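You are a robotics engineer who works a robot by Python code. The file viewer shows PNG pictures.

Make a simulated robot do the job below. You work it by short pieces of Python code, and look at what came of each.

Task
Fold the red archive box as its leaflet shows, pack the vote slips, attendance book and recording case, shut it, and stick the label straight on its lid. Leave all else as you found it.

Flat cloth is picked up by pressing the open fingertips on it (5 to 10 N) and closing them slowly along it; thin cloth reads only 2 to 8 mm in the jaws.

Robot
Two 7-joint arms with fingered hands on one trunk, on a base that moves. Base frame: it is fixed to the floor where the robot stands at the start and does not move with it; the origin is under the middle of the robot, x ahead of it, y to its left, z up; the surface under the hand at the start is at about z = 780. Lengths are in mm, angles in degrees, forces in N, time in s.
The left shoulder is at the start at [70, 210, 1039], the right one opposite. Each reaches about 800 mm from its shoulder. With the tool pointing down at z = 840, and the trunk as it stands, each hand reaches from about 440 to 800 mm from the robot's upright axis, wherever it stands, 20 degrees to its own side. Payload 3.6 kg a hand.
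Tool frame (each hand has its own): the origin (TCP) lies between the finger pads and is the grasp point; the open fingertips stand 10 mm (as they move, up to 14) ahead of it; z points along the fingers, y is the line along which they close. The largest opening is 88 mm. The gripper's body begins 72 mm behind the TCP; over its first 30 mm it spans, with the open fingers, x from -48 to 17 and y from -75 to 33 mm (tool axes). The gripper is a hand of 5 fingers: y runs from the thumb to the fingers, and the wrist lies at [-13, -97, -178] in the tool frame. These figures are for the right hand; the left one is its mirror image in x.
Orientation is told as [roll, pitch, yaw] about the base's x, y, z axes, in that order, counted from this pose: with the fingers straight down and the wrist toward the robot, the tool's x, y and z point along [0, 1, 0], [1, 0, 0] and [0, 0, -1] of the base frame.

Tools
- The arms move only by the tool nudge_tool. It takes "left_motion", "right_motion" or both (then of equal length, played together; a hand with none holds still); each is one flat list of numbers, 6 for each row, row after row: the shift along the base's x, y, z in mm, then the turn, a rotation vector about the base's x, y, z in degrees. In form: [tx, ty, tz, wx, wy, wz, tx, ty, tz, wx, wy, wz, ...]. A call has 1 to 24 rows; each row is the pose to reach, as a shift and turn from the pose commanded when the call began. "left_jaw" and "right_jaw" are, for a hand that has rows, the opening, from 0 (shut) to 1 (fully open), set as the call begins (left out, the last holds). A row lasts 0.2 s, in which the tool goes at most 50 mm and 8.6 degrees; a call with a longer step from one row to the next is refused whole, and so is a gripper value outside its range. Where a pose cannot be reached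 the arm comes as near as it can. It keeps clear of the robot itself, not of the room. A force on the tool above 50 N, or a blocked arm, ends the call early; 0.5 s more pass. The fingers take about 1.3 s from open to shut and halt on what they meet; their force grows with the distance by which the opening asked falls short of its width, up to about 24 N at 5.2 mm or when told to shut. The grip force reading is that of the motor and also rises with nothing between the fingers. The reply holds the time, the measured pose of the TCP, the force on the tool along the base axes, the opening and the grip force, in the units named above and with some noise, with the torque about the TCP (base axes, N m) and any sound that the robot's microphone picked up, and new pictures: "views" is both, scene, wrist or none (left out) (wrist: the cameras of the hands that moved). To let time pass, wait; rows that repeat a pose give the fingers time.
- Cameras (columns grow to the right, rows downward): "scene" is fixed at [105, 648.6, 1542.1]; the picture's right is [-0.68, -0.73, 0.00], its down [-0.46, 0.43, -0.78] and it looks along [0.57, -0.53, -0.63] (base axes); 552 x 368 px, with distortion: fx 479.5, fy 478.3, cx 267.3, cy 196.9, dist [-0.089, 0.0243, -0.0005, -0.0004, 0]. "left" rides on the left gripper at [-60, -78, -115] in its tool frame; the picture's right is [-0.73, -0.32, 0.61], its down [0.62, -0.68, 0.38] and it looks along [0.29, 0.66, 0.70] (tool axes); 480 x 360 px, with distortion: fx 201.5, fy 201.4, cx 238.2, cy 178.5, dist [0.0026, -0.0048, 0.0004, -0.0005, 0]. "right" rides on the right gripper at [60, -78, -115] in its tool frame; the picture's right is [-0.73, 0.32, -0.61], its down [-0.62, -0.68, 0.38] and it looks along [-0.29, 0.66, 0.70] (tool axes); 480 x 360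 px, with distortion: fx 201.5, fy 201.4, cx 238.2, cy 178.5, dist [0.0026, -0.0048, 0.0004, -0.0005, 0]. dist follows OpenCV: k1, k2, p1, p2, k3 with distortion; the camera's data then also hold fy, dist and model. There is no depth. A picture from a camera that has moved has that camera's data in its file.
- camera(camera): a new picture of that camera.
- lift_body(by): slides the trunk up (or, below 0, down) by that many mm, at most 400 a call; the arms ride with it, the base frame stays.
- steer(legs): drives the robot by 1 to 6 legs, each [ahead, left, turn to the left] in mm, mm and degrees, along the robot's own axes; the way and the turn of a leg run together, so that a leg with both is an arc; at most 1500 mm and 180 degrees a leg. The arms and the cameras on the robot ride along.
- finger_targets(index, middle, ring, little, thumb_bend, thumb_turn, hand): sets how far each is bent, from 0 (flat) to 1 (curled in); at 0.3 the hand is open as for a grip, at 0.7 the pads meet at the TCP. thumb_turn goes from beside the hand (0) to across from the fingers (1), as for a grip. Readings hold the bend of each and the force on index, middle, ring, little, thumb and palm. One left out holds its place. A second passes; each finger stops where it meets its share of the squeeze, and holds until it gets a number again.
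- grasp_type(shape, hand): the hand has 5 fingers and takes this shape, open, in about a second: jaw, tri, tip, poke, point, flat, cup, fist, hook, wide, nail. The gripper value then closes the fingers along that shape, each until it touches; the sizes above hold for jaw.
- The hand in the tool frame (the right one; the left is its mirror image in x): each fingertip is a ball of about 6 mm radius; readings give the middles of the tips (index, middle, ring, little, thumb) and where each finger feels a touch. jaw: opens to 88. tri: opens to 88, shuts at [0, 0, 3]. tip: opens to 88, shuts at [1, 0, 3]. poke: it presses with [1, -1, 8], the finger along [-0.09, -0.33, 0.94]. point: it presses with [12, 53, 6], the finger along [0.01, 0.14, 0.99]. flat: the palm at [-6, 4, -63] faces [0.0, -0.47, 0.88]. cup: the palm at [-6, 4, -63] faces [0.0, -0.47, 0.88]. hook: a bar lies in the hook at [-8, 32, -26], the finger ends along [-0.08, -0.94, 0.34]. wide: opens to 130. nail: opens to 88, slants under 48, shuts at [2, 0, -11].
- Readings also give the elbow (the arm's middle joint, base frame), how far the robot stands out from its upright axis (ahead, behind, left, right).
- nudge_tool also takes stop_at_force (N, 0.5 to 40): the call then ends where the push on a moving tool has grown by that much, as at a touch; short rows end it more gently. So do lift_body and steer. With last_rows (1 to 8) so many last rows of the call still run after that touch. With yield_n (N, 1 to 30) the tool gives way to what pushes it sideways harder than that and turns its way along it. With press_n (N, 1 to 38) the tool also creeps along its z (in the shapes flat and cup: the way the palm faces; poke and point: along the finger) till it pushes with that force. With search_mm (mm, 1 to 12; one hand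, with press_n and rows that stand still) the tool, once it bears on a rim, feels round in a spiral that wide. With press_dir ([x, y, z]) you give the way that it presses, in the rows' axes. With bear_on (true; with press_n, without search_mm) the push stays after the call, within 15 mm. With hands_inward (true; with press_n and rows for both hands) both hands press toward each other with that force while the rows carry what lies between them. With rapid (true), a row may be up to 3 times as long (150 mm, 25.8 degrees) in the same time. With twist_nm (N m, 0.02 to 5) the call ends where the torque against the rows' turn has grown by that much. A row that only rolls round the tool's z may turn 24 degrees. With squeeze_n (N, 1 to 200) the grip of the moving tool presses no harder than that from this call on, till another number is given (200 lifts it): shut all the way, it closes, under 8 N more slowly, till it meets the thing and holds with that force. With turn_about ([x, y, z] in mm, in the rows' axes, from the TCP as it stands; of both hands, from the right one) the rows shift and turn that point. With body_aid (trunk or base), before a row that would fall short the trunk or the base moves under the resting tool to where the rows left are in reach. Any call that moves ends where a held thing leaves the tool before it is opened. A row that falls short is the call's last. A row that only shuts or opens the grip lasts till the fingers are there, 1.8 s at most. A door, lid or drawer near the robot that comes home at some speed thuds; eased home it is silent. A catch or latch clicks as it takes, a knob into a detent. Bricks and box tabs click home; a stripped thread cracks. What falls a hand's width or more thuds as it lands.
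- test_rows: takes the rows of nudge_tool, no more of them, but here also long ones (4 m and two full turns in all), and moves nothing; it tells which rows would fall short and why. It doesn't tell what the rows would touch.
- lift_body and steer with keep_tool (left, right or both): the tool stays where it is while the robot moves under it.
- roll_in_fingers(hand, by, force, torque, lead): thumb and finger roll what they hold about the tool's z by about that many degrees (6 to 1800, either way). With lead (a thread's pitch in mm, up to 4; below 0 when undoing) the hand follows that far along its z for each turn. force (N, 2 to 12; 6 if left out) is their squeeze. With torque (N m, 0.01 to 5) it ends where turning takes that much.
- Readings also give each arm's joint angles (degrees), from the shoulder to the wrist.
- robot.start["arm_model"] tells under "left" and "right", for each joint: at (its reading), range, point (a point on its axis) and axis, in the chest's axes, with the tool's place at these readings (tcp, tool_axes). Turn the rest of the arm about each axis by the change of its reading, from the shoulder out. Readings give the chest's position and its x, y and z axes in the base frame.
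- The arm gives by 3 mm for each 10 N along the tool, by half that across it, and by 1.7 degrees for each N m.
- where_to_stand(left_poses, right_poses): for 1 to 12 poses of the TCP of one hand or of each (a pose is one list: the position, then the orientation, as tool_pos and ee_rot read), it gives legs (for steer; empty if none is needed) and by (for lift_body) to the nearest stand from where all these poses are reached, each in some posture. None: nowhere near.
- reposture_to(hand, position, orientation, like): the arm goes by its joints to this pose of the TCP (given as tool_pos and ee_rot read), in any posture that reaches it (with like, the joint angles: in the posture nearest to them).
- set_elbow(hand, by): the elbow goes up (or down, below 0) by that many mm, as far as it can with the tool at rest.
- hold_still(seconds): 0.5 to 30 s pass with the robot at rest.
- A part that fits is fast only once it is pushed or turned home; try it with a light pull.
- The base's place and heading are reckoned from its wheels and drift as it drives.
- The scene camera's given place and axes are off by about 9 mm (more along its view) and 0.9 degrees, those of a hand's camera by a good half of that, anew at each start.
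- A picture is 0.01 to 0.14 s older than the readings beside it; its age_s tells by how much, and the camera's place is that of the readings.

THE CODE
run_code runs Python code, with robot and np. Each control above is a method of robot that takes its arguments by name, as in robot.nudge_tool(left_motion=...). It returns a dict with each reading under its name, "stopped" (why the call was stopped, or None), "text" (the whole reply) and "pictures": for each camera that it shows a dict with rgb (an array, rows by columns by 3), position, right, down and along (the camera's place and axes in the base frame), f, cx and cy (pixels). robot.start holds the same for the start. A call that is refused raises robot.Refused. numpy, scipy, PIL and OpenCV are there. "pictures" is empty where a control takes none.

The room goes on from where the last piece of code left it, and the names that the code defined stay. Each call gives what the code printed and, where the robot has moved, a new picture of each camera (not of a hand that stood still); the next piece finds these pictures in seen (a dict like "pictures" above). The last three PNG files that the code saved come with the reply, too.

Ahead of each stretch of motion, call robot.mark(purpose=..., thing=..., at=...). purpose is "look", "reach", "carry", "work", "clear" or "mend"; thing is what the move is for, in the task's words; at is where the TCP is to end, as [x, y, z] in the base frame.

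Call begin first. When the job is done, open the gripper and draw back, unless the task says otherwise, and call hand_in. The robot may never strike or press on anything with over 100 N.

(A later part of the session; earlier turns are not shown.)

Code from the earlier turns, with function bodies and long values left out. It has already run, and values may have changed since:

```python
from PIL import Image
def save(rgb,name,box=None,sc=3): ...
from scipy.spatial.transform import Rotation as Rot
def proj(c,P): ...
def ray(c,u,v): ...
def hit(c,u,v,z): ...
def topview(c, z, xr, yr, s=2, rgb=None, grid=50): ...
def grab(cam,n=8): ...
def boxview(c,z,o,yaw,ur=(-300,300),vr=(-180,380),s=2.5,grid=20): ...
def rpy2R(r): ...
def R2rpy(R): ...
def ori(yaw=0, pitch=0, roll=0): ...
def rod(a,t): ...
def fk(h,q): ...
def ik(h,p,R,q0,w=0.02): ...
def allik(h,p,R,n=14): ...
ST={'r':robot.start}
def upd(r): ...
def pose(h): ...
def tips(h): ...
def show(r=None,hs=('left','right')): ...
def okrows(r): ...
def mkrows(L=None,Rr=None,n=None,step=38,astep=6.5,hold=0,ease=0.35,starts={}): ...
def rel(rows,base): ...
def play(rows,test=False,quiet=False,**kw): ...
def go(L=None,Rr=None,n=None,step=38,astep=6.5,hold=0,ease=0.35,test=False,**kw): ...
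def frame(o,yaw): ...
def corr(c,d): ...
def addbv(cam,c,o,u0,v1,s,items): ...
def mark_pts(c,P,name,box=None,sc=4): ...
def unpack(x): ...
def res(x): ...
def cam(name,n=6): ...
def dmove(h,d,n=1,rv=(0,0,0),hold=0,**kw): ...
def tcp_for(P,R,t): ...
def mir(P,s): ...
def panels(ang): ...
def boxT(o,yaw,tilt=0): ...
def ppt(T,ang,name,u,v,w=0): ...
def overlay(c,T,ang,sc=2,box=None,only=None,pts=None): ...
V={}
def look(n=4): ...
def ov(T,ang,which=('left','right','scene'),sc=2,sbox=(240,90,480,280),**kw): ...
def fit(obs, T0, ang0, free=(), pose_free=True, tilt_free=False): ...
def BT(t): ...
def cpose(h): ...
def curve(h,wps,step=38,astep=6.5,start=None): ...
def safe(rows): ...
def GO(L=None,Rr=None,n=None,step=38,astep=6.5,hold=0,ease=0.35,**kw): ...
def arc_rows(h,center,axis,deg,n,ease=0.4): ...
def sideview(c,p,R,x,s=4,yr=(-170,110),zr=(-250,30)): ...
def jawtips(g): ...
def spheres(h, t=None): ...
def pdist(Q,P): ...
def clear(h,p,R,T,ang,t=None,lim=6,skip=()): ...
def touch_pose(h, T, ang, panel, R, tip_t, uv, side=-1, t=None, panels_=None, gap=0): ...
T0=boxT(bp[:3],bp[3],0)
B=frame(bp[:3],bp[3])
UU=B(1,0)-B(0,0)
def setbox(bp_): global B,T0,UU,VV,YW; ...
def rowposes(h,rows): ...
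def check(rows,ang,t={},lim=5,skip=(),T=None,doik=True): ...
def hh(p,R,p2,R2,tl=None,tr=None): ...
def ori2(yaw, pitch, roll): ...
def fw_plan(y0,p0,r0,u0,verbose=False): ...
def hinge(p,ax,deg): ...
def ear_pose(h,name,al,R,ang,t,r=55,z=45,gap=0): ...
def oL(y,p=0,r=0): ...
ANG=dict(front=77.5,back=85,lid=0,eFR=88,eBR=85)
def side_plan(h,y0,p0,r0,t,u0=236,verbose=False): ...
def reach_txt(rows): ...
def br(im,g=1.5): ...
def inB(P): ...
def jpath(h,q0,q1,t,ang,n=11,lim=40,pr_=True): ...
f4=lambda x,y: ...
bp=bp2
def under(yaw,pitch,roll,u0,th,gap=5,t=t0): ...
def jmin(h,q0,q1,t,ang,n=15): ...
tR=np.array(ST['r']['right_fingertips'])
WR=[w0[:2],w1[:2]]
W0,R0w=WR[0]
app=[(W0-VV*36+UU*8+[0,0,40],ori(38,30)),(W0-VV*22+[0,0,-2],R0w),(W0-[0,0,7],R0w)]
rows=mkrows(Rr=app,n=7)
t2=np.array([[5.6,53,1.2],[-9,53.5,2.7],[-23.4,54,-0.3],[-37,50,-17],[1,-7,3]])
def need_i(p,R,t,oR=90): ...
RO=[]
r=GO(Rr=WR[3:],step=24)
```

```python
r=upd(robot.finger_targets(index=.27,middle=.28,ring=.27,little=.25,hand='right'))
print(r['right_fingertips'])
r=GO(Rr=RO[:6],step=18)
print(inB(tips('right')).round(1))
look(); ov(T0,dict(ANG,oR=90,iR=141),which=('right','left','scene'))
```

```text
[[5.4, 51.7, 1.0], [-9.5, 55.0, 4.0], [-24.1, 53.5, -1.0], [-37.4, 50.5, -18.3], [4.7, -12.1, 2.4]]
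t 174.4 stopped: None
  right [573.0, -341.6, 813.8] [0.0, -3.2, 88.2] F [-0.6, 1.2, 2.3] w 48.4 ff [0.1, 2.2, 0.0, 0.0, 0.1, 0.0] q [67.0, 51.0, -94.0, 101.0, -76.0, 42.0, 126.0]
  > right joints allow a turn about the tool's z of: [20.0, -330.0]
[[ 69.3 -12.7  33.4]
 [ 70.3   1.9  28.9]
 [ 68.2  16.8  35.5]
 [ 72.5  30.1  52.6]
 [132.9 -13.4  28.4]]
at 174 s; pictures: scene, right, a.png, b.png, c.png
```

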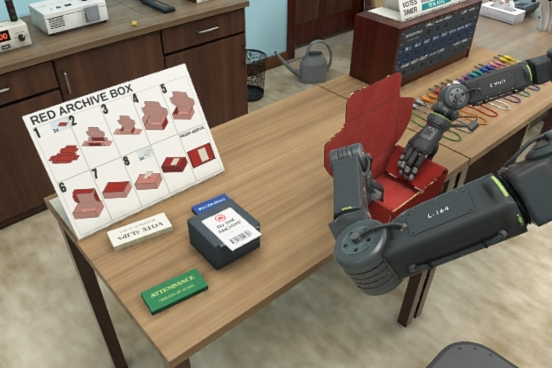

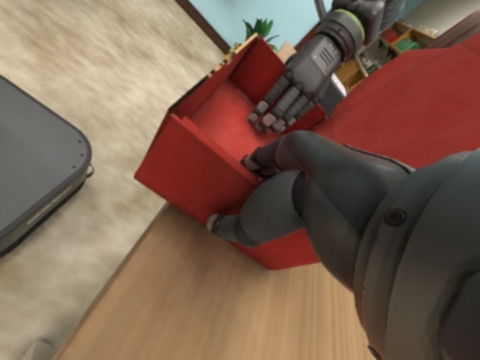

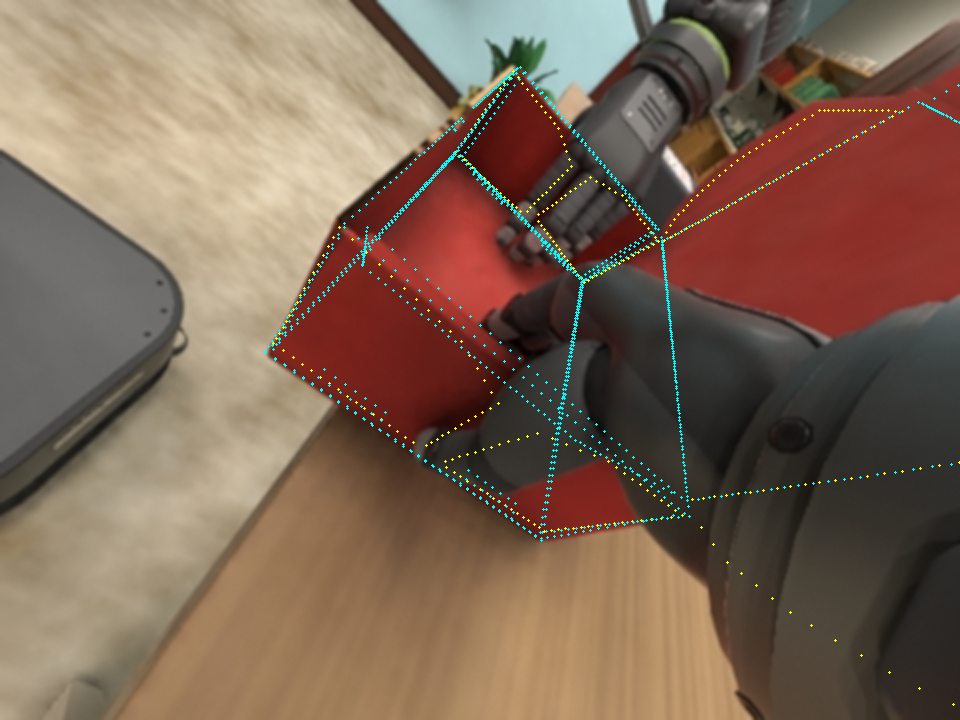

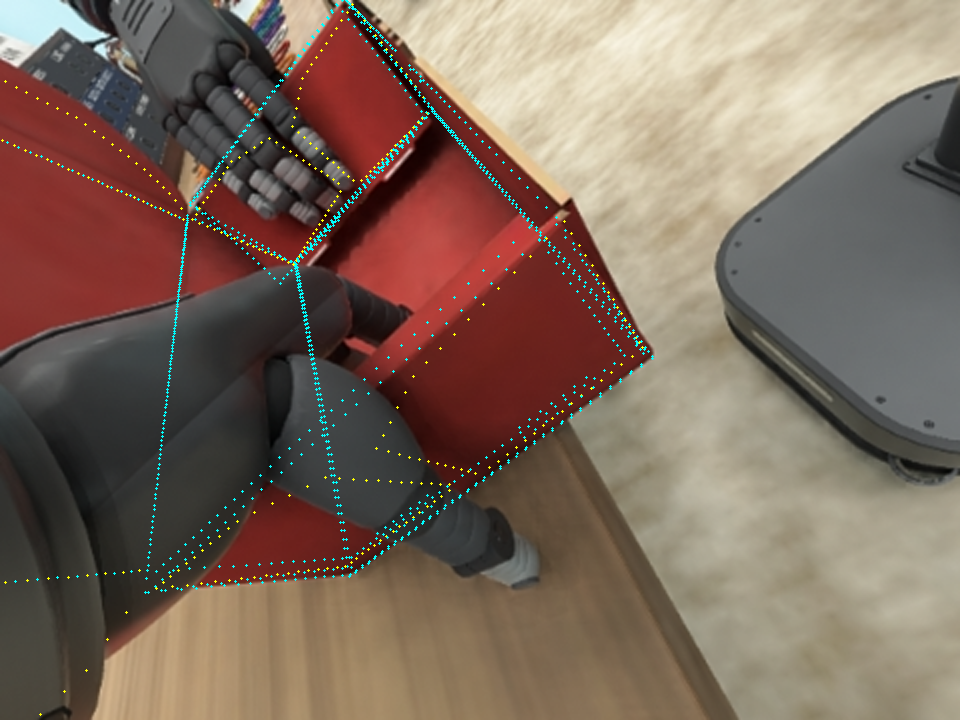

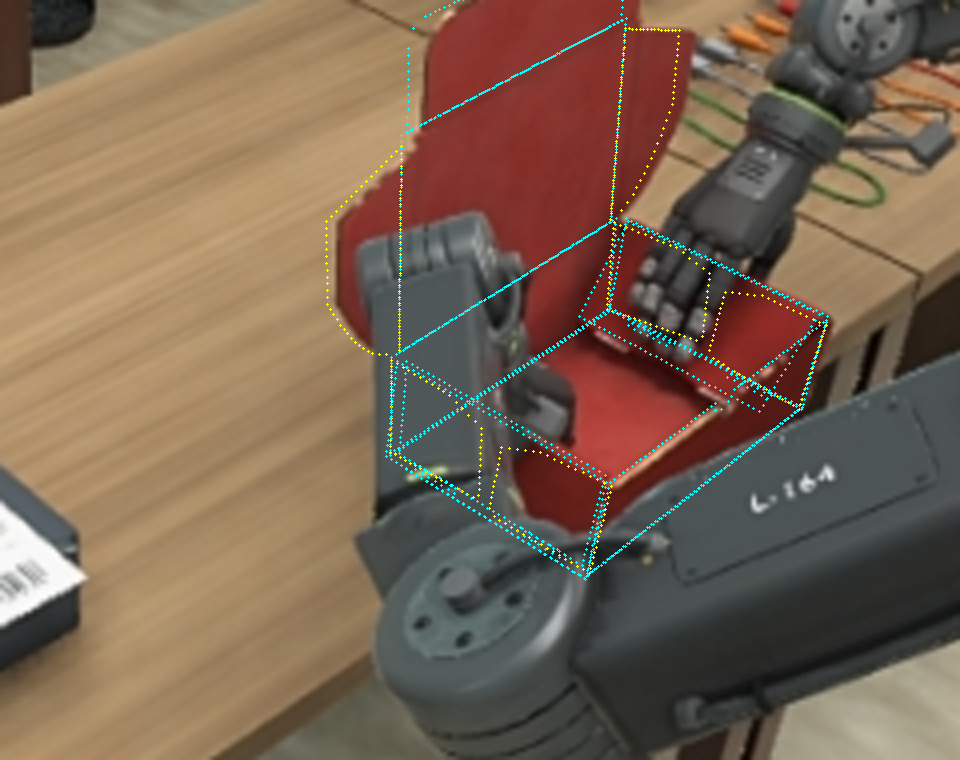

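```python
robot.mark(purpose='work',thing='right side wall of the red archive box (press the tabs home)',at=RO[6][0].round().tolist())
r=upd(robot.finger_targets(index=.55,middle=.55,ring=.55,little=.25,hand='right')); show(r,('right',)); print(inB(tips('right')).round(1))
tn=np.array(r['right_fingertips']); R=ori(88.5,-6); p=tcp_for(B(128,-11,19.5),R,tn[4])
print(clear('right',p,R,T0,dict(ANG,oR=90,iR=168),t=tn,lim=6))
r=GO(Rr=[(p,R)],n=3); print(inB(tips('right')).round(1))
r=upd(robot.finger_targets(index=.75,middle=.75,ring=.75,hand='right')); show(r); print(inB(tips('right')).round(1))
look(); ov(T0,dict(ANG,oR=90,iR=180),which=('right','left','scene'))
```

```text
t 175.7 stopped: None
  right [573.5, -338.8, 813.0] [0.1, -2.9, 88.3] F [0.9, 4.8, -1.5] w 22.8 ff [1.3, 0.0, 3.6, 0.0, 0.0, 0.0] q [67.0, 50.0, -94.0, 101.0, -76.0, 42.0, 126.0]
[[ 91.5 -13.2  26.5]
 [ 76.4   3.8  28.6]
 [ 94.   15.4  28.7]
 [ 69.5  30.5  51.5]
 [130.1 -12.9  27.7]]
['eFR:tT+3@(181,-94,-12)', 'oR:tT+2@(139,-11,-10)', 'iR:rT+0@(261,17,-8)']
t 176.9 stopped: None
  right [574.4, -337.2, 805.9] [-0.2, 5.6, 88.7] F [-1.2, 2.7, 8.1] w 22.6 ff [3.7, 0.0, 5.3, 0.0, 4.6, 0.0] q [72.0, 46.0, -99.0, 101.0, -86.0, 46.0, 138.0]
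  > right joints allow a turn about the tool's z of: [20.0, -120.0]
[[ 92.9 -12.3  14.3]
 [ 75.5   4.4  15.4]
 [ 94.6  16.3  18.5]
 [ 65.1  31.   37. ]
 [129.7 -10.   23.4]]
t 178.0 stopped: None
  left [576.0, -116.4, 793.4] [0.3, 4.1, -90.1] F [-0.9, -0.4, 16.4] w 80.5 ff [2.1, 14.3, 0.0, 0.0, 0.4, 0.0] q [42.0, 41.0, -61.0, 99.0, -102.0, 65.0, 134.0]
  right [574.3, -333.7, 805.4] [-0.1, 5.6, 89.3] F [-0.3, 8.8, 5.5] w 20.7 ff [4.2, 6.3, 5.6, 0.0, 7.5, 0.0] q [72.0, 46.0, -99.0, 101.0, -86.0, 46.0, 138.0]
[[ 93.  -12.7  16.2]
 [ 94.    2.9  18.6]
 [ 94.4  15.8  20. ]
 [ 61.2  30.3  36.4]
 [128.5 -11.2  23. ]]
at 178 s; pictures: scene, right, a.png, b.png, c.png
```

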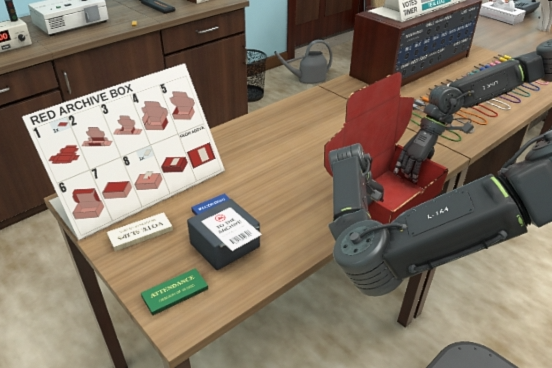

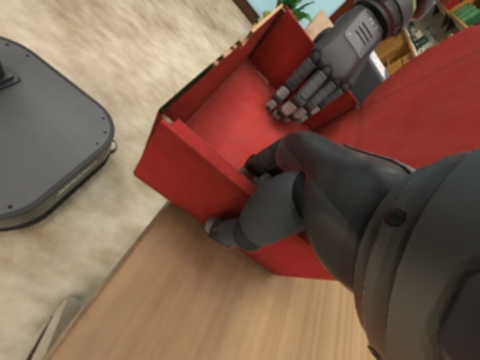

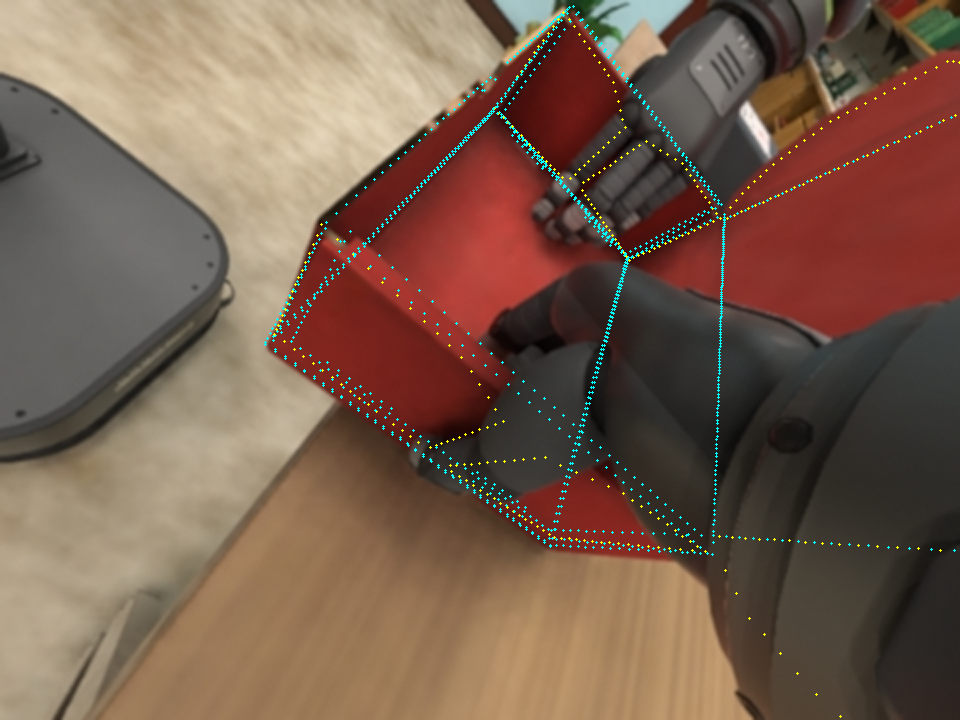

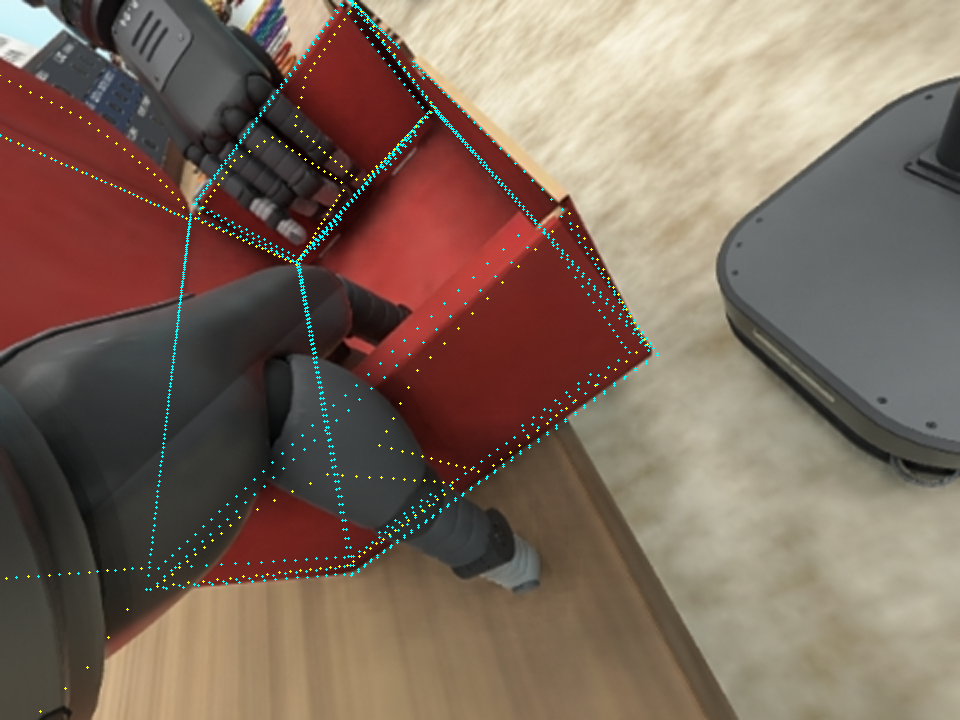

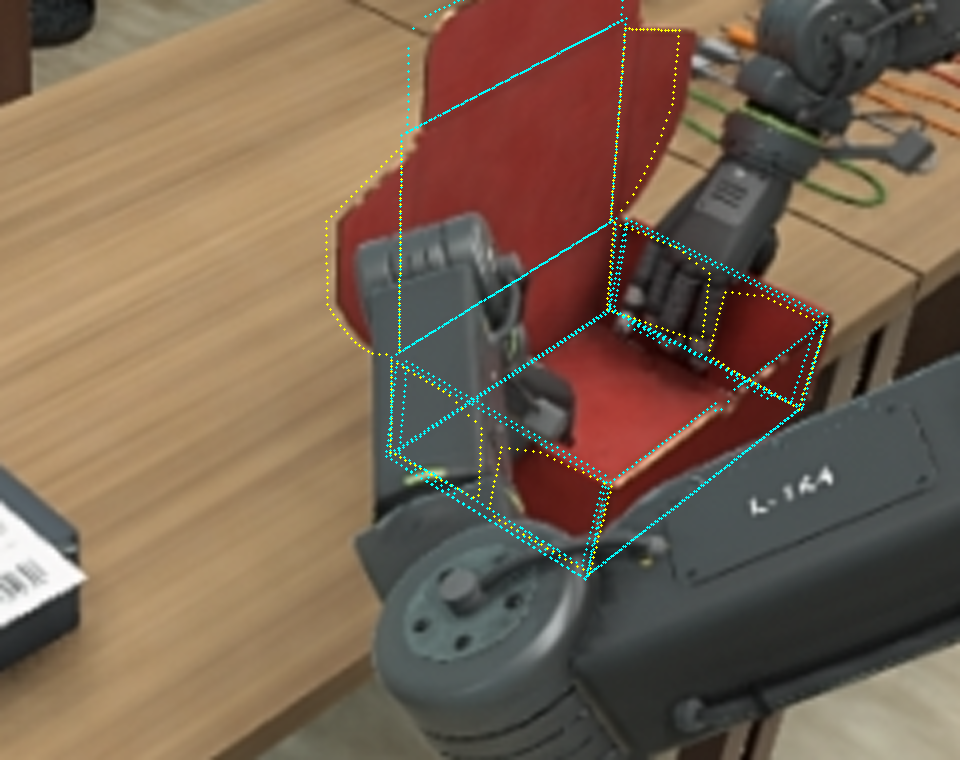

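```python
r=dmove('right',-UU*3+[0,0,-4],n=2,hold=2,right_jaw=0.0,squeeze_n=200)
print(inB(tips('right')).round(1)); print(r['text'])
```

```text
t 179.3 stopped: None
  right [575.0, -338.2, 802.4] [-0.2, 6.1, 88.7] F [-0.9, -8.8, 10.3] w 17.1 ff [9.5, 0.7, 0.8, 0.0, 20.5, 0.1] q [71.0, 46.0, -99.0, 100.0, -87.0, 46.0, 138.0]
  > right joints allow a turn about the tool's z of: [20.0, -120.0]
[[106.1 -12.6  16.1]
 [104.9   2.8  17.8]
 [105.4  15.9  19.8]
 [104.3  29.5  28.7]
 [126.4  -9.2  21.2]]
clock: 179.3
left_tool_pos: [574.2, -116.5, 795.6]
left_ee_rot: [0.3, 4.2, -90.1]
left_ft_force: [1.5, 4.2, 16.1]
left_mean force: [0.04, 3.56, 17.72]
left_still pressing with: 18
left_torque: [-0.84, -0.07, -0.02]
left_gripper_width: 79.6
left_finger_force: 0.8
left_shape: jaw
left_bend: [0.34, 0.32, 0.38, 0.4, 0.33, 0.97]
left_finger forces: [2.5, 14.1, 0.0, 0.1, 1.7, 0.0]
left_fingertips: [[-4.4, 44.4, 4.4], [9.7, 48.0, 1.5], [23.3, 41.1, 0.0], [36.3, 39.1, -11.9], [0.5, -47.1, 1.7]]
left_touch: [[-4.7, 45.1, 8.1], [7.0, 49.2, 8.2], -, -, [-8.7, -17.5, -58.9]]
left_joint angles: [42.1, 41.3, -60.5, 99.0, -101.5, 65.3, 133.4]
left_elbow: [377.5, 169.1, 997.8]
right_tool_pos: [575.0, -338.2, 802.4]
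right_ee_rot: [-0.2, 6.1, 88.7]
right_ft_force: [-0.9, -8.8, 10.3]
right_mean force: [-0.31, -7.72, 10.2]
right_torque: [-0.03, 0.02, 0.0]
right_gripper_width: 17.1
right_finger_force: 23.9
right_shape: jaw
right_bend: [0.66, 0.66, 0.65, 0.65, 0.63, 1.0]
right_finger forces: [9.5, 0.7, 0.8, 0.0, 20.5, 0.1]
right_fingertips: [[6.3, 11.8, 2.7], [-9.1, 13.0, 1.0], [-22.2, 12.5, -1.0], [-35.8, 12.8, -9.9], [2.7, -8.9, -0.2]]
right_touch: [[6.0, 8.2, 2.9], [-9.1, 8.6, 2.1], [-23.6, 8.4, 0.3], -, [3.2, -5.9, 0.5]]
right_joint angles: [71.4, 45.6, -98.9, 100.3, -86.6, 45.6, 138.3]
right_elbow: [415.8, -632.9, 1089.8]
right joints allow a turn about the tool's z of: [20.0, -120.0]
trunk travel left (down, up): [-708.0, 232.0]
robot x, y, heading: [131.5, -221.1, -0.1]
stands out: [511.0, 267.0, 469.0, 480.0]
chest position: [129.3, -222.6, 1171.2]
chest axes: [[1.0, -0.0043, 0.0001], [0.0043, 1.0, 0.0011], [-0.0001, -0.0011, 1.0]]
at 179 s; pictures: scene, right
```

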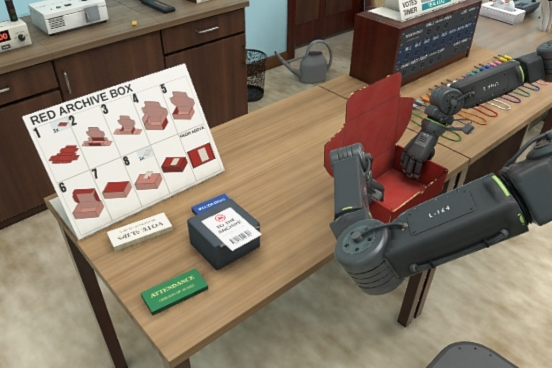

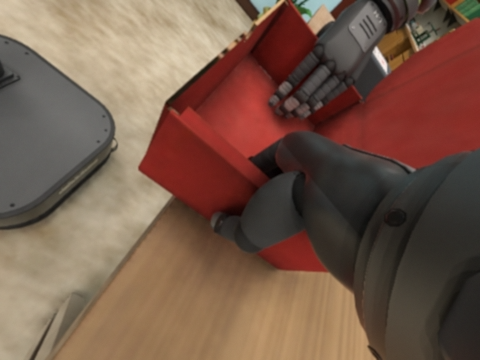

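```python
look(8)
c=V['scene']
tv=topview(c,795,(600,1050),(40,480),2.0); Image.fromarray(tv).save('a.png') if isinstance(tv,np.ndarray) else print(type(tv))
save(c['rgb'],'b.png',(90,180,280,330),5)
```

```text
at 179 s; pictures: a.png, b.png
```

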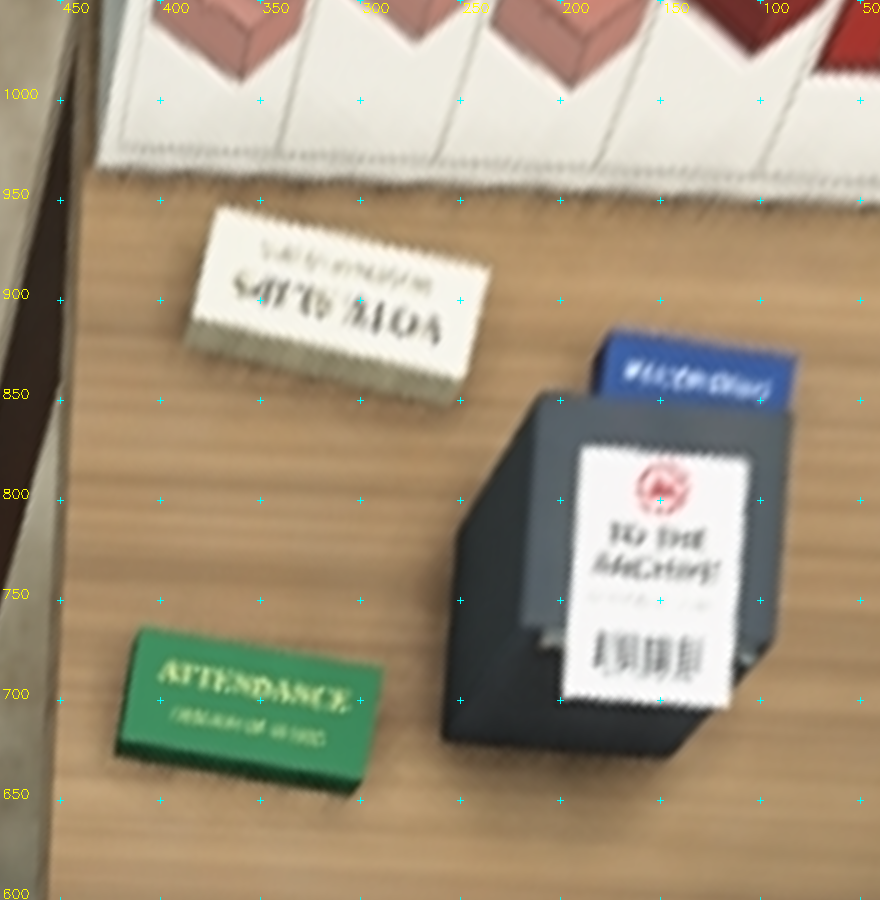

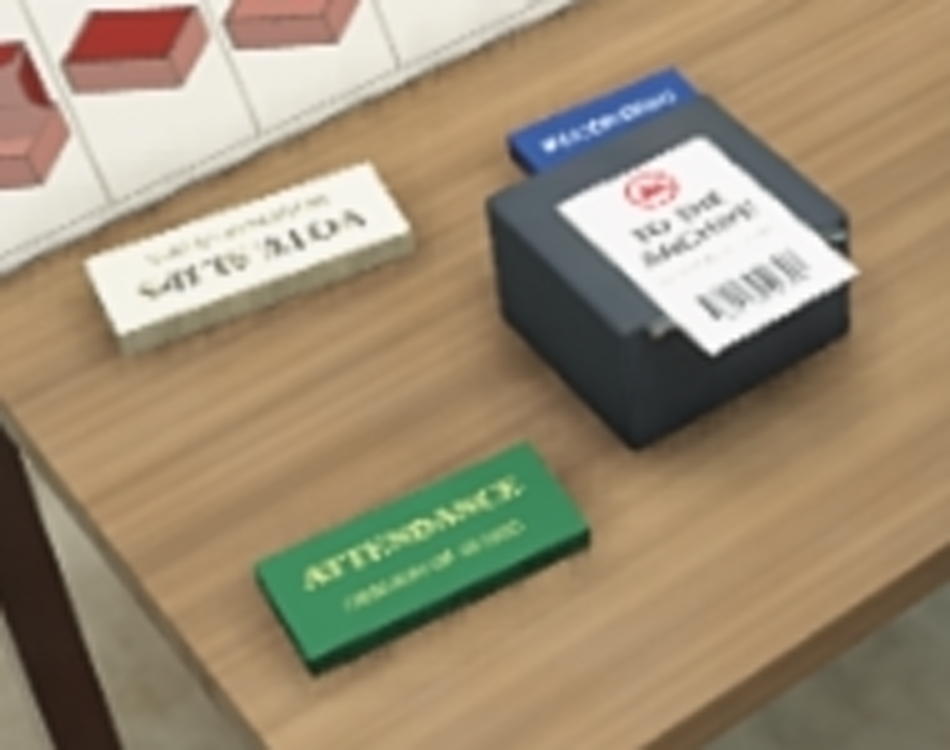

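```python
def PZ(p,R): return list(np.round(p,1))+list(np.round(R2rpy(R),1))
for bx,by in [(680,-170),(690,-150)]:
    Lp=[PZ((900,308,791),ori(-12,0)),PZ((695,352,789),ori(-9,0)),PZ((848,130,789),ori(-7,0)),PZ((bx,by,795),ori(0,0)),PZ((bx,by,900),ori(0,0)),PZ((bx+95,by+40,1035),ori(0,10))]
    print(robot.where_to_stand(left_poses=[[float(x) for x in p] for p in Lp])['text'])
for xb,yb,zc in [(220,-60,1100),(220,-60,1170),(230,-30,1120),(240,-50,1120)]:
    ch=np.array([xb-2,yb,zc]); out=[]
    for p,R in [((900,308,791),ori(-12,0)),((900,308,880),ori(-12,0)),((695,352,789),ori(-9,0)),((848,130,789),ori(-7,0)),((685,-165,795),ori(0,0)),((685,-165,900),ori(0,0)),((780,-125,1035),ori(0,10))]:
        q,e,mg=ik('left',np.array(p)-ch,R,np.array([70,40,-90,100,70,-55,30.])); out.append((round(e),round(mg),round(q[3])))
    print(xb,yb,zc,out)
```

```text
legs: [[225.0, 150.0, 0.0]]
by: 0.0
legs: [[225.0, 150.0, 0.0]]
by: 0.0
220 -60 1100 [(0, 35, 47), (0, 30, 55), (0, 40, 104), (0, 30, 83), (0, 13, 95), (0, 16, 100), (0, 18, 91)]
220 -60 1170 [(0, 29, 31), (0, 34, 50), (0, 47, 97), (0, 34, 75), (0, 11, 88), (0, 14, 98), (0, 18, 94)]
230 -30 1120 [(0, 38, 55), (0, 32, 63), (0, 35, 109), (0, 29, 84), (0, 11, 89), (0, 13, 96), (0, 17, 89)]
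240 -50 1120 [(0, 38, 56), (0, 32, 64), (0, 36, 108), (0, 30, 87), (0, 11, 95), (0, 15, 102), (0, 18, 95)]
at 179 s; pictures: scene
```

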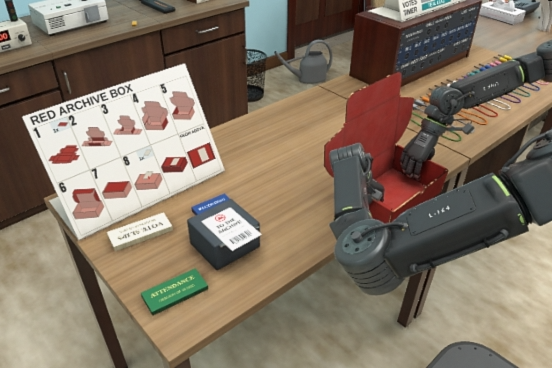

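```python
pl,Rl=pose('left'); print(inB(pl).round(1))
Rg=oL(88.5,-4); p=B(-115.5,-8,24)
print(clear('left',p,Rg,T0,dict(ANG,oR=90,iR=180),t=jawtips(0.2),lim=5))
robot.mark(purpose='reach',thing='red archive box (left wall)',at=p.round().tolist())
r=GO(L=[(p,Rg)],n=3,left_jaw=0.45)
print(inB(tips('left')).round(1))
r=dmove('left',[0,0,0],n=1,left_jaw=0.0,squeeze_n=14)
show(); print(inB(tips('left')).round(1)); print(inB(tips('right')).round(1))
```

```text
[[-104.1   -9.4   13.3]]
['iL:rT+4@(-252,15,-12)']
t 180.7 stopped: stopped in row 3 (left hand): the held thing left the tool; the commanded pose is now the measured one
  left [576.4, -104.3, 800.2] [-0.4, 5.5, -89.6] F [-0.8, -0.6, 0.6] w 74.6 ff [0.0, 0.0, 0.1, 0.1, 0.0, 0.0] q [43.0, 43.0, -60.0, 100.0, -101.0, 67.0, 134.0]
  > left joints allow a turn about the tool's z of: [330.0, -30.0]
  > heard: click, click
  > stopped in row 3 (left hand): the held thing left the tool; the commanded pose is now the measured one
[[ -79.8  -11.3    9.5]
 [ -75.3    1.9   10.3]
 [ -78.5   16.1   14. ]
 [ -76.9   29.7   25.7]
 [-148.9   -7.5   16. ]]
t 184.1 stopped: None
  left [575.4, -104.1, 801.7] [-0.2, 5.3, -89.8] F [0.0, -1.6, 0.5] w 0.2 ff [5.9, 6.3, 2.5, 0.3, 13.9, 0.0] q [43.0, 43.0, -60.0, 100.0, -101.0, 67.0, 134.0]
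  > left joints allow a turn about the tool's z of: [330.0, -30.0]
t 184.1 stopped: None
  left [575.4, -104.1, 801.7] [-0.2, 5.3, -89.8] F [0.0, -1.6, 0.5] w 0.2 ff [5.9, 6.3, 2.5, 0.3, 13.9, 0.0] q [43.0, 43.0, -60.0, 100.0, -101.0, 67.0, 134.0]
  right [574.2, -334.7, 801.7] [0.0, 5.9, 88.9] F [-1.7, -0.6, 4.5] w 8.6 ff [13.5, 4.8, 1.2, 0.2, 19.5, 0.0] q [71.0, 46.0, -99.0, 101.0, -87.0, 45.0, 138.0]
  > left joints allow a turn about the tool's z of: [330.0, -30.0]
[[-111.4  -12.9   15.5]
 [-111.3    0.7   13.3]
 [-109.9   14.1   18.4]
 [-108.3   27.8   29.4]
 [-127.9   -8.    17.5]]
[[104.  -14.8  14.6]
 [104.1   1.   18.5]
 [104.1  16.1  18.8]
 [105.5  28.1  30.2]
 [120.4 -13.5  19.9]]
at 184 s; pictures: scene, right, left
```

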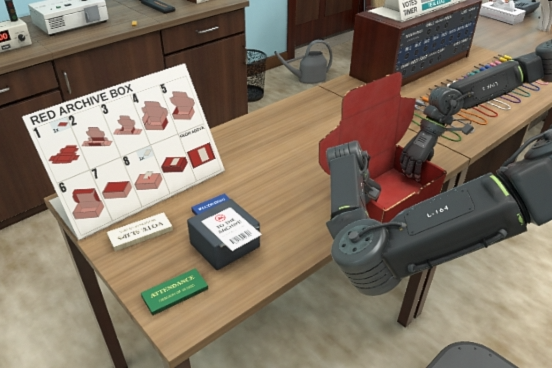

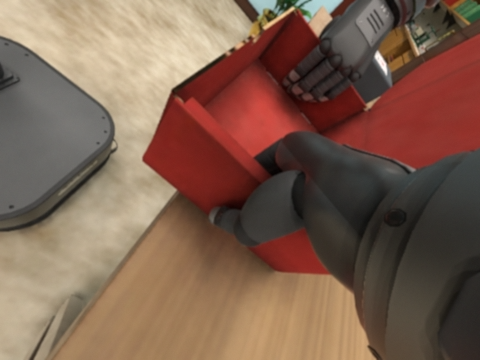

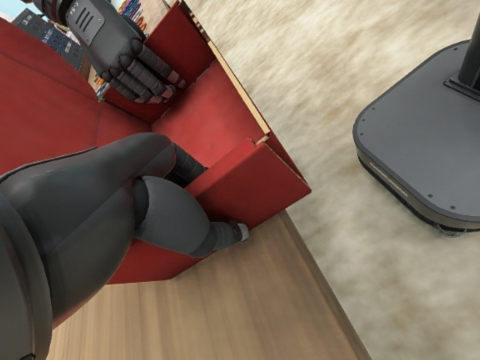

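```python
ANG.update(oR=90,iR=180)
bp=(bp[0],bp[1]+3.7,bp[2],bp[3],0); setbox(bp); Ti=np.linalg.inv(T0)
look(); ov(T0,ANG)
```

```text
at 184 s; pictures: a.png, b.png, c.png
```

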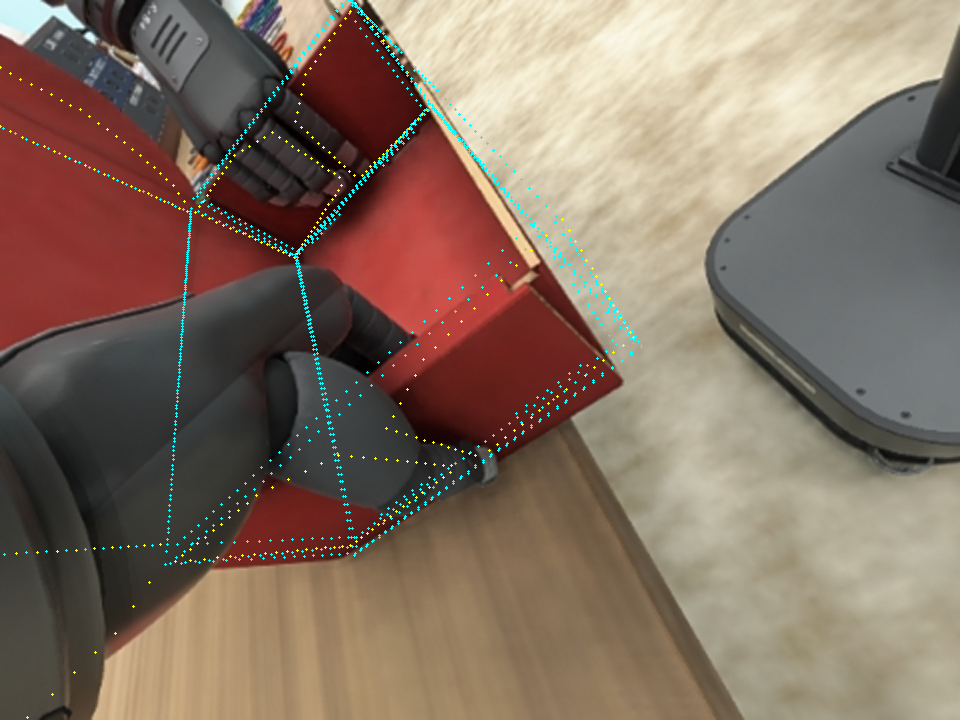

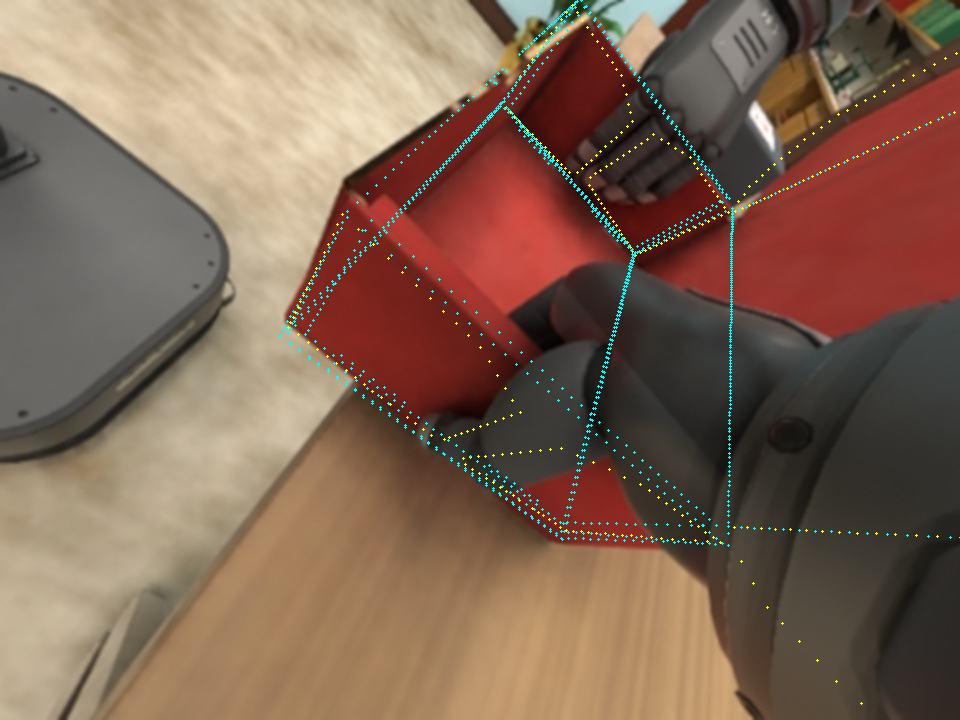

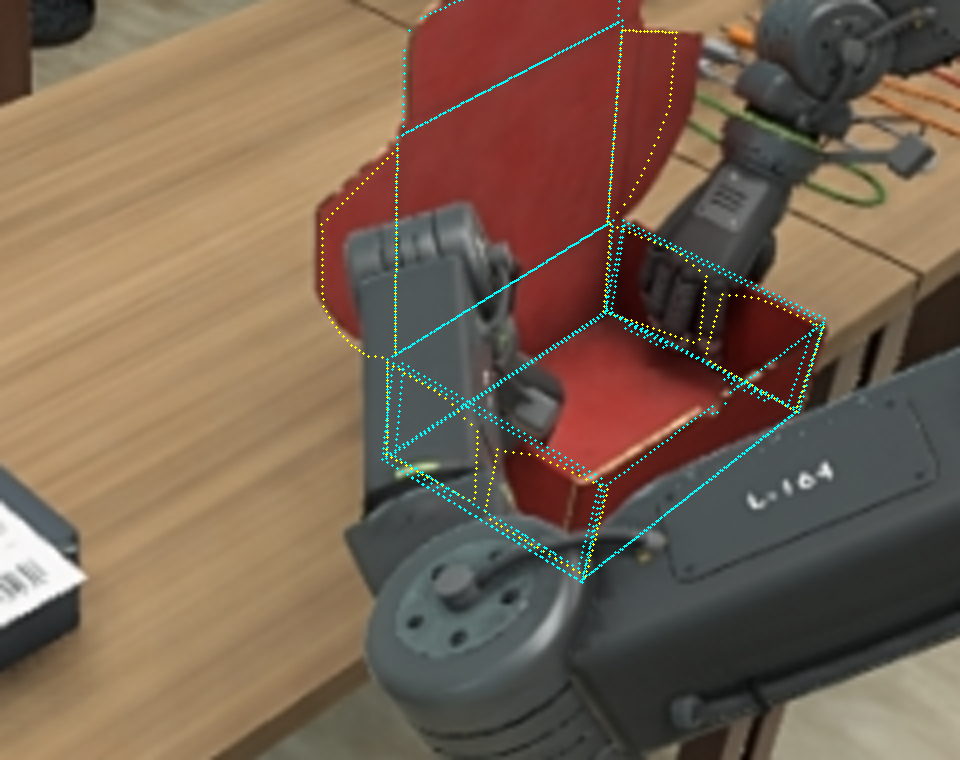

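```python
obs=[('left','base',-120.5,-78,622/2,381/2),('left','front',-115,-149,540/2,264/2),('left','base',110,76,296/2,256/2),('left','base',-120.5,78,352/2,561/2),
('right','base',120.5,-78,285/2,318/2),('right','front',115,-149,345/2,183/2),('right','base',120.5,78,553/2,546/2),('right','base',-110,76,634/2,253/2),
('scene','front',-115,-149,240+578/4,90+484/4)]
bp,a_=fit(obs,bp,ANG,free=['front']); setbox(bp); Ti=np.linalg.inv(T0); ANG['front']=a_['front']
ov(T0,ANG)
```

```text
pose [ 586.7 -214.8  782.3   -3.9   -0. ] {'front': 86.3} res [ 5.5  0.  -1.1 -1.5  0.5  0.2 -8.6  2.6 -4.3  0.   0.9 -1.2  2.1  0.2
  3.1  7.6  1.6 -0.6]
at 184 s; pictures: a.png, b.png, c.png
```

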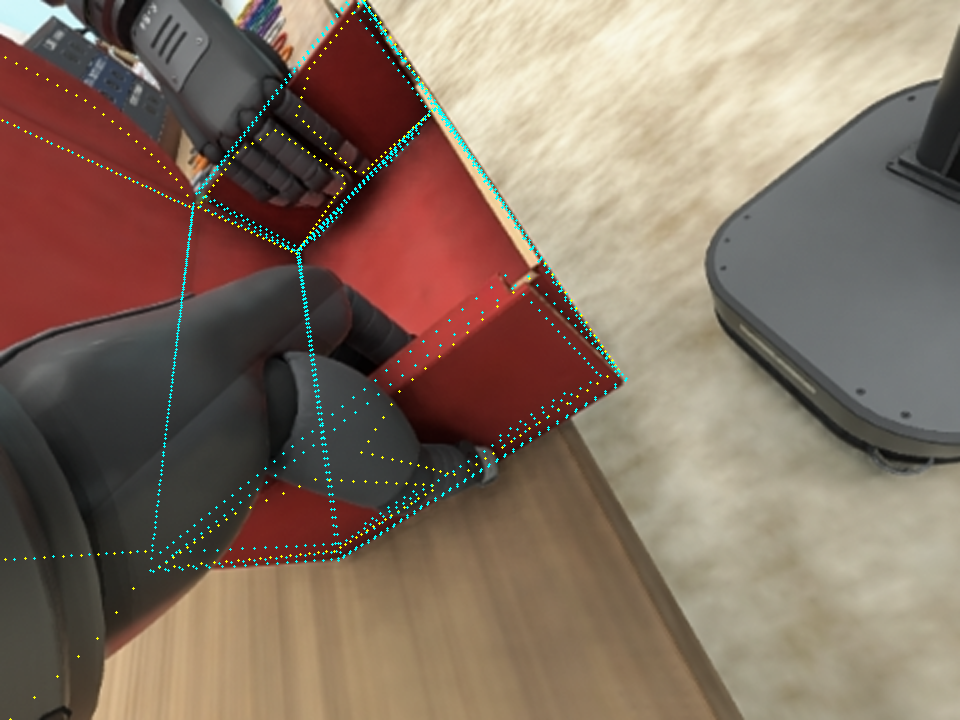

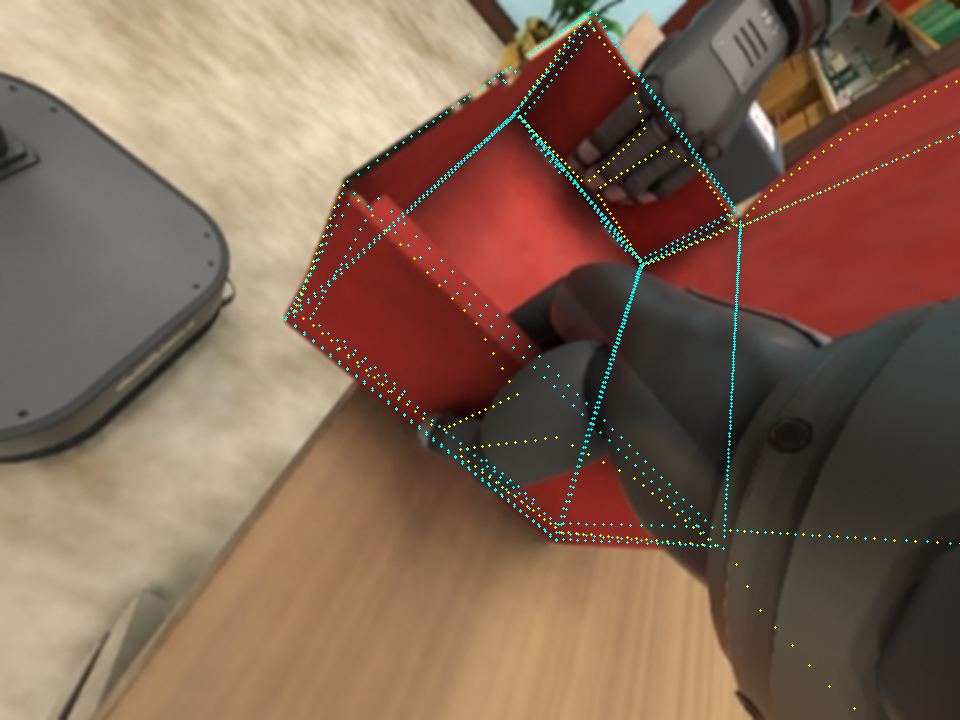

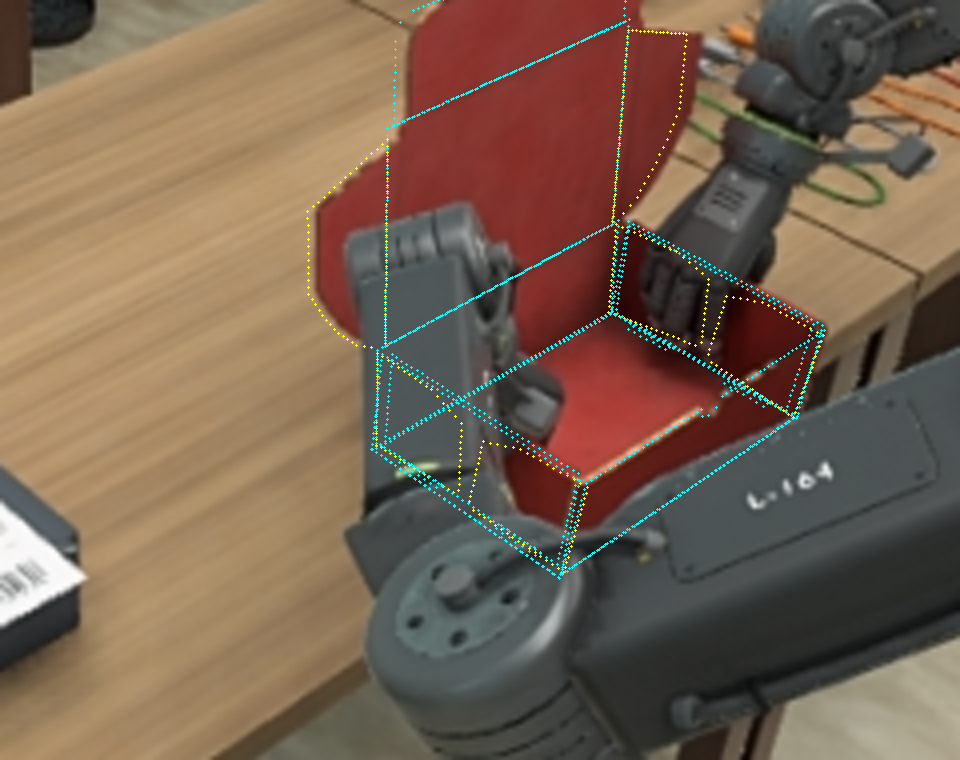

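```python
robot.mark(purpose='carry',thing='red archive box',at=[690,-15,802])
pl0,Rl0=pose('left'); pr0,Rr0=pose('right'); base0=ST['r']['robot x, y, heading']
d=np.array([[0,0,6,0,0,0],[4,0,14,0,0,0],[10,0,18,0,0,0]],float)
r=play(safe({'left':d,'right':d}))
if not r['stopped']:
    r=upd(robot.steer(legs=[[95,147,-7]])); show(r); print(r['robot x, y, heading'],r['chest position'])
```

```text
t 185.2 stopped: None
  left [585.6, -103.6, 819.0] [-0.2, 5.3, -89.8] F [-0.5, -3.4, -0.2] w 0.5 ff [6.4, 7.5, 2.3, 0.1, 13.6, 0.1] q [45.0, 43.0, -59.0, 100.0, -99.0, 69.0, 134.0]
  right [585.6, -333.7, 818.0] [0.0, 5.9, 88.9] F [-0.6, 2.7, 0.6] w 8.8 ff [13.3, 5.8, 1.4, 0.3, 18.2, 0.1] q [73.0, 45.0, -98.0, 100.0, -85.0, 48.0, 138.0]
  > left joints allow a turn about the tool's z of: [100.0, -30.0]
  > right joints allow a turn about the tool's z of: [20.0, -100.0]
t 187.3 stopped: None
  left [696.1, -21.0, 818.9] [-0.4, 5.2, -96.8] F [0.4, -1.7, -0.7] w 1.3 ff [6.0, 8.2, 2.3, 0.2, 14.5, 0.1] q [45.0, 43.0, -59.0, 100.0, -99.0, 69.0, 134.0]
  right [667.2, -251.2, 818.6] [0.1, 5.8, 81.9] F [0.5, 2.7, -0.5] w 8.4 ff [13.1, 4.9, 1.7, 1.5, 18.8, 0.0] q [73.0, 45.0, -98.0, 100.0, -85.0, 48.0, 138.0]
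[227.5, -81.7, -7.6] [231.6, -84.0, 1171.5]
at 187 s; pictures: scene, right, left
```

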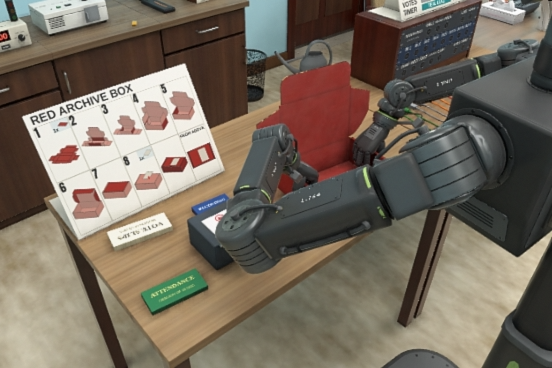

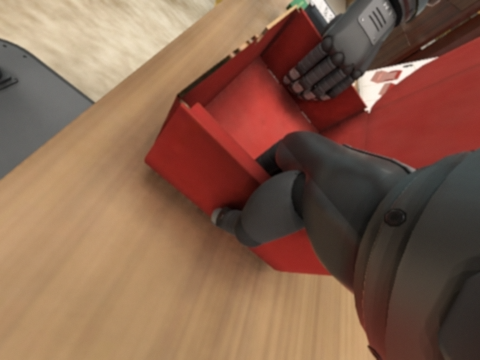

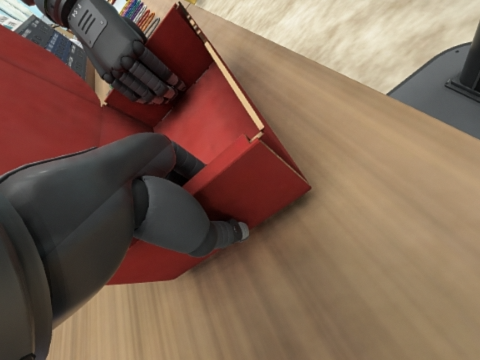

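```python
d=np.array([[0,0,z,0,0,0] for z in (-8,-14,-18,-21)],float)
r=play({'left':d,'right':d},stop_at_force=3)
robot.mark(purpose='clear',thing='red archive box',at=[690,-15,900])
z0=np.zeros((1,6))
r=play({'left':z0,'right':z0},left_jaw=0.42,right_jaw=0.42)
pl1,Rl1=pose('left'); pr1,Rr1=pose('right')
dyaw=-7.0; mid0=(pl0+pr0)/2; mid1=(pl1+pr1)/2
c_=mid1+Rot.from_euler('z',dyaw,degrees=True).apply(np.r_[bp[0],bp[1],mid0[2]]-mid0)
bp=(c_[0],c_[1],782.3,bp[3]+dyaw,0); setbox(bp); Ti=np.linalg.inv(T0); print(bp)
print(inB(tips('left')).round(1)); print(inB(tips('right')).round(1))
look(); ov(T0,ANG,sbox=(200,40,440,230))
```

```text
t 189.0 stopped: stopped in row 4 (right hand): the force on the tool changed by as much as was asked; the commanded pose now lies on the row's line, as far along as the tool got
  left [696.2, -22.6, 802.5] [-0.3, 5.2, -97.2] F [0.8, -1.0, -0.5] w 1.7 ff [5.6, 8.0, 2.2, 0.1, 14.4, 0.0] q [44.0, 42.0, -60.0, 98.0, -100.0, 68.0, 133.0]
  right [666.6, -249.5, 801.9] [-0.1, 5.8, 82.2] F [-0.2, 1.3, 0.6] w 7.7 ff [12.0, 4.6, 1.5, 1.9, 18.0, 0.0] q [71.0, 44.0, -98.0, 98.0, -85.0, 46.0, 136.0]
  > left joints allow a turn about the tool's z of: [100.0, -30.0]
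  > right joints allow a turn about the tool's z of: [20.0, -100.0]
  > stopped in row 4 (right hand): the force on the tool changed by as much as was asked; the commanded pose now lies on the row's line, as far along as the tool got
t 191.2 stopped: None
  left [695.8, -22.6, 802.5] [-0.3, 5.5, -96.9] F [0.5, -0.3, 0.4] w 35.6 ff [0.0, 0.0, 0.0, 0.0, 0.0, 0.0] q [44.0, 42.0, -60.0, 98.0, -100.0, 68.0, 133.0]
  right [667.1, -250.4, 802.3] [0.1, 5.9, 81.9] F [-0.7, 0.1, 0.1] w 36.1 ff [0.0, 0.1, 0.1, 0.1, 0.0, 0.0] q [71.0, 44.0, -98.0, 98.0, -85.0, 46.0, 137.0]
  > left joints allow a turn about the tool's z of: [100.0, -30.0]
  > right joints allow a turn about the tool's z of: [20.0, -100.0]
(np.float64(693.7861575493479), np.float64(-133.34561331712035), 782.3, np.float64(-10.925479017231115), 0)
[[ -85.5  -23.    13.9]
 [ -85.2   -9.1   13.6]
 [ -86.     5.3   18.4]
 [ -84.8   18.9   28. ]
 [-135.5  -20.6   20.6]]
[[ 96.6 -10.9  14. ]
 [ 95.4   3.1  13.7]
 [ 95.5  18.1  16.2]
 [ 91.7  30.6  27.5]
 [144.7  -3.   19.8]]
at 191 s; pictures: scene, right, left, a.png, b.png, c.png
```

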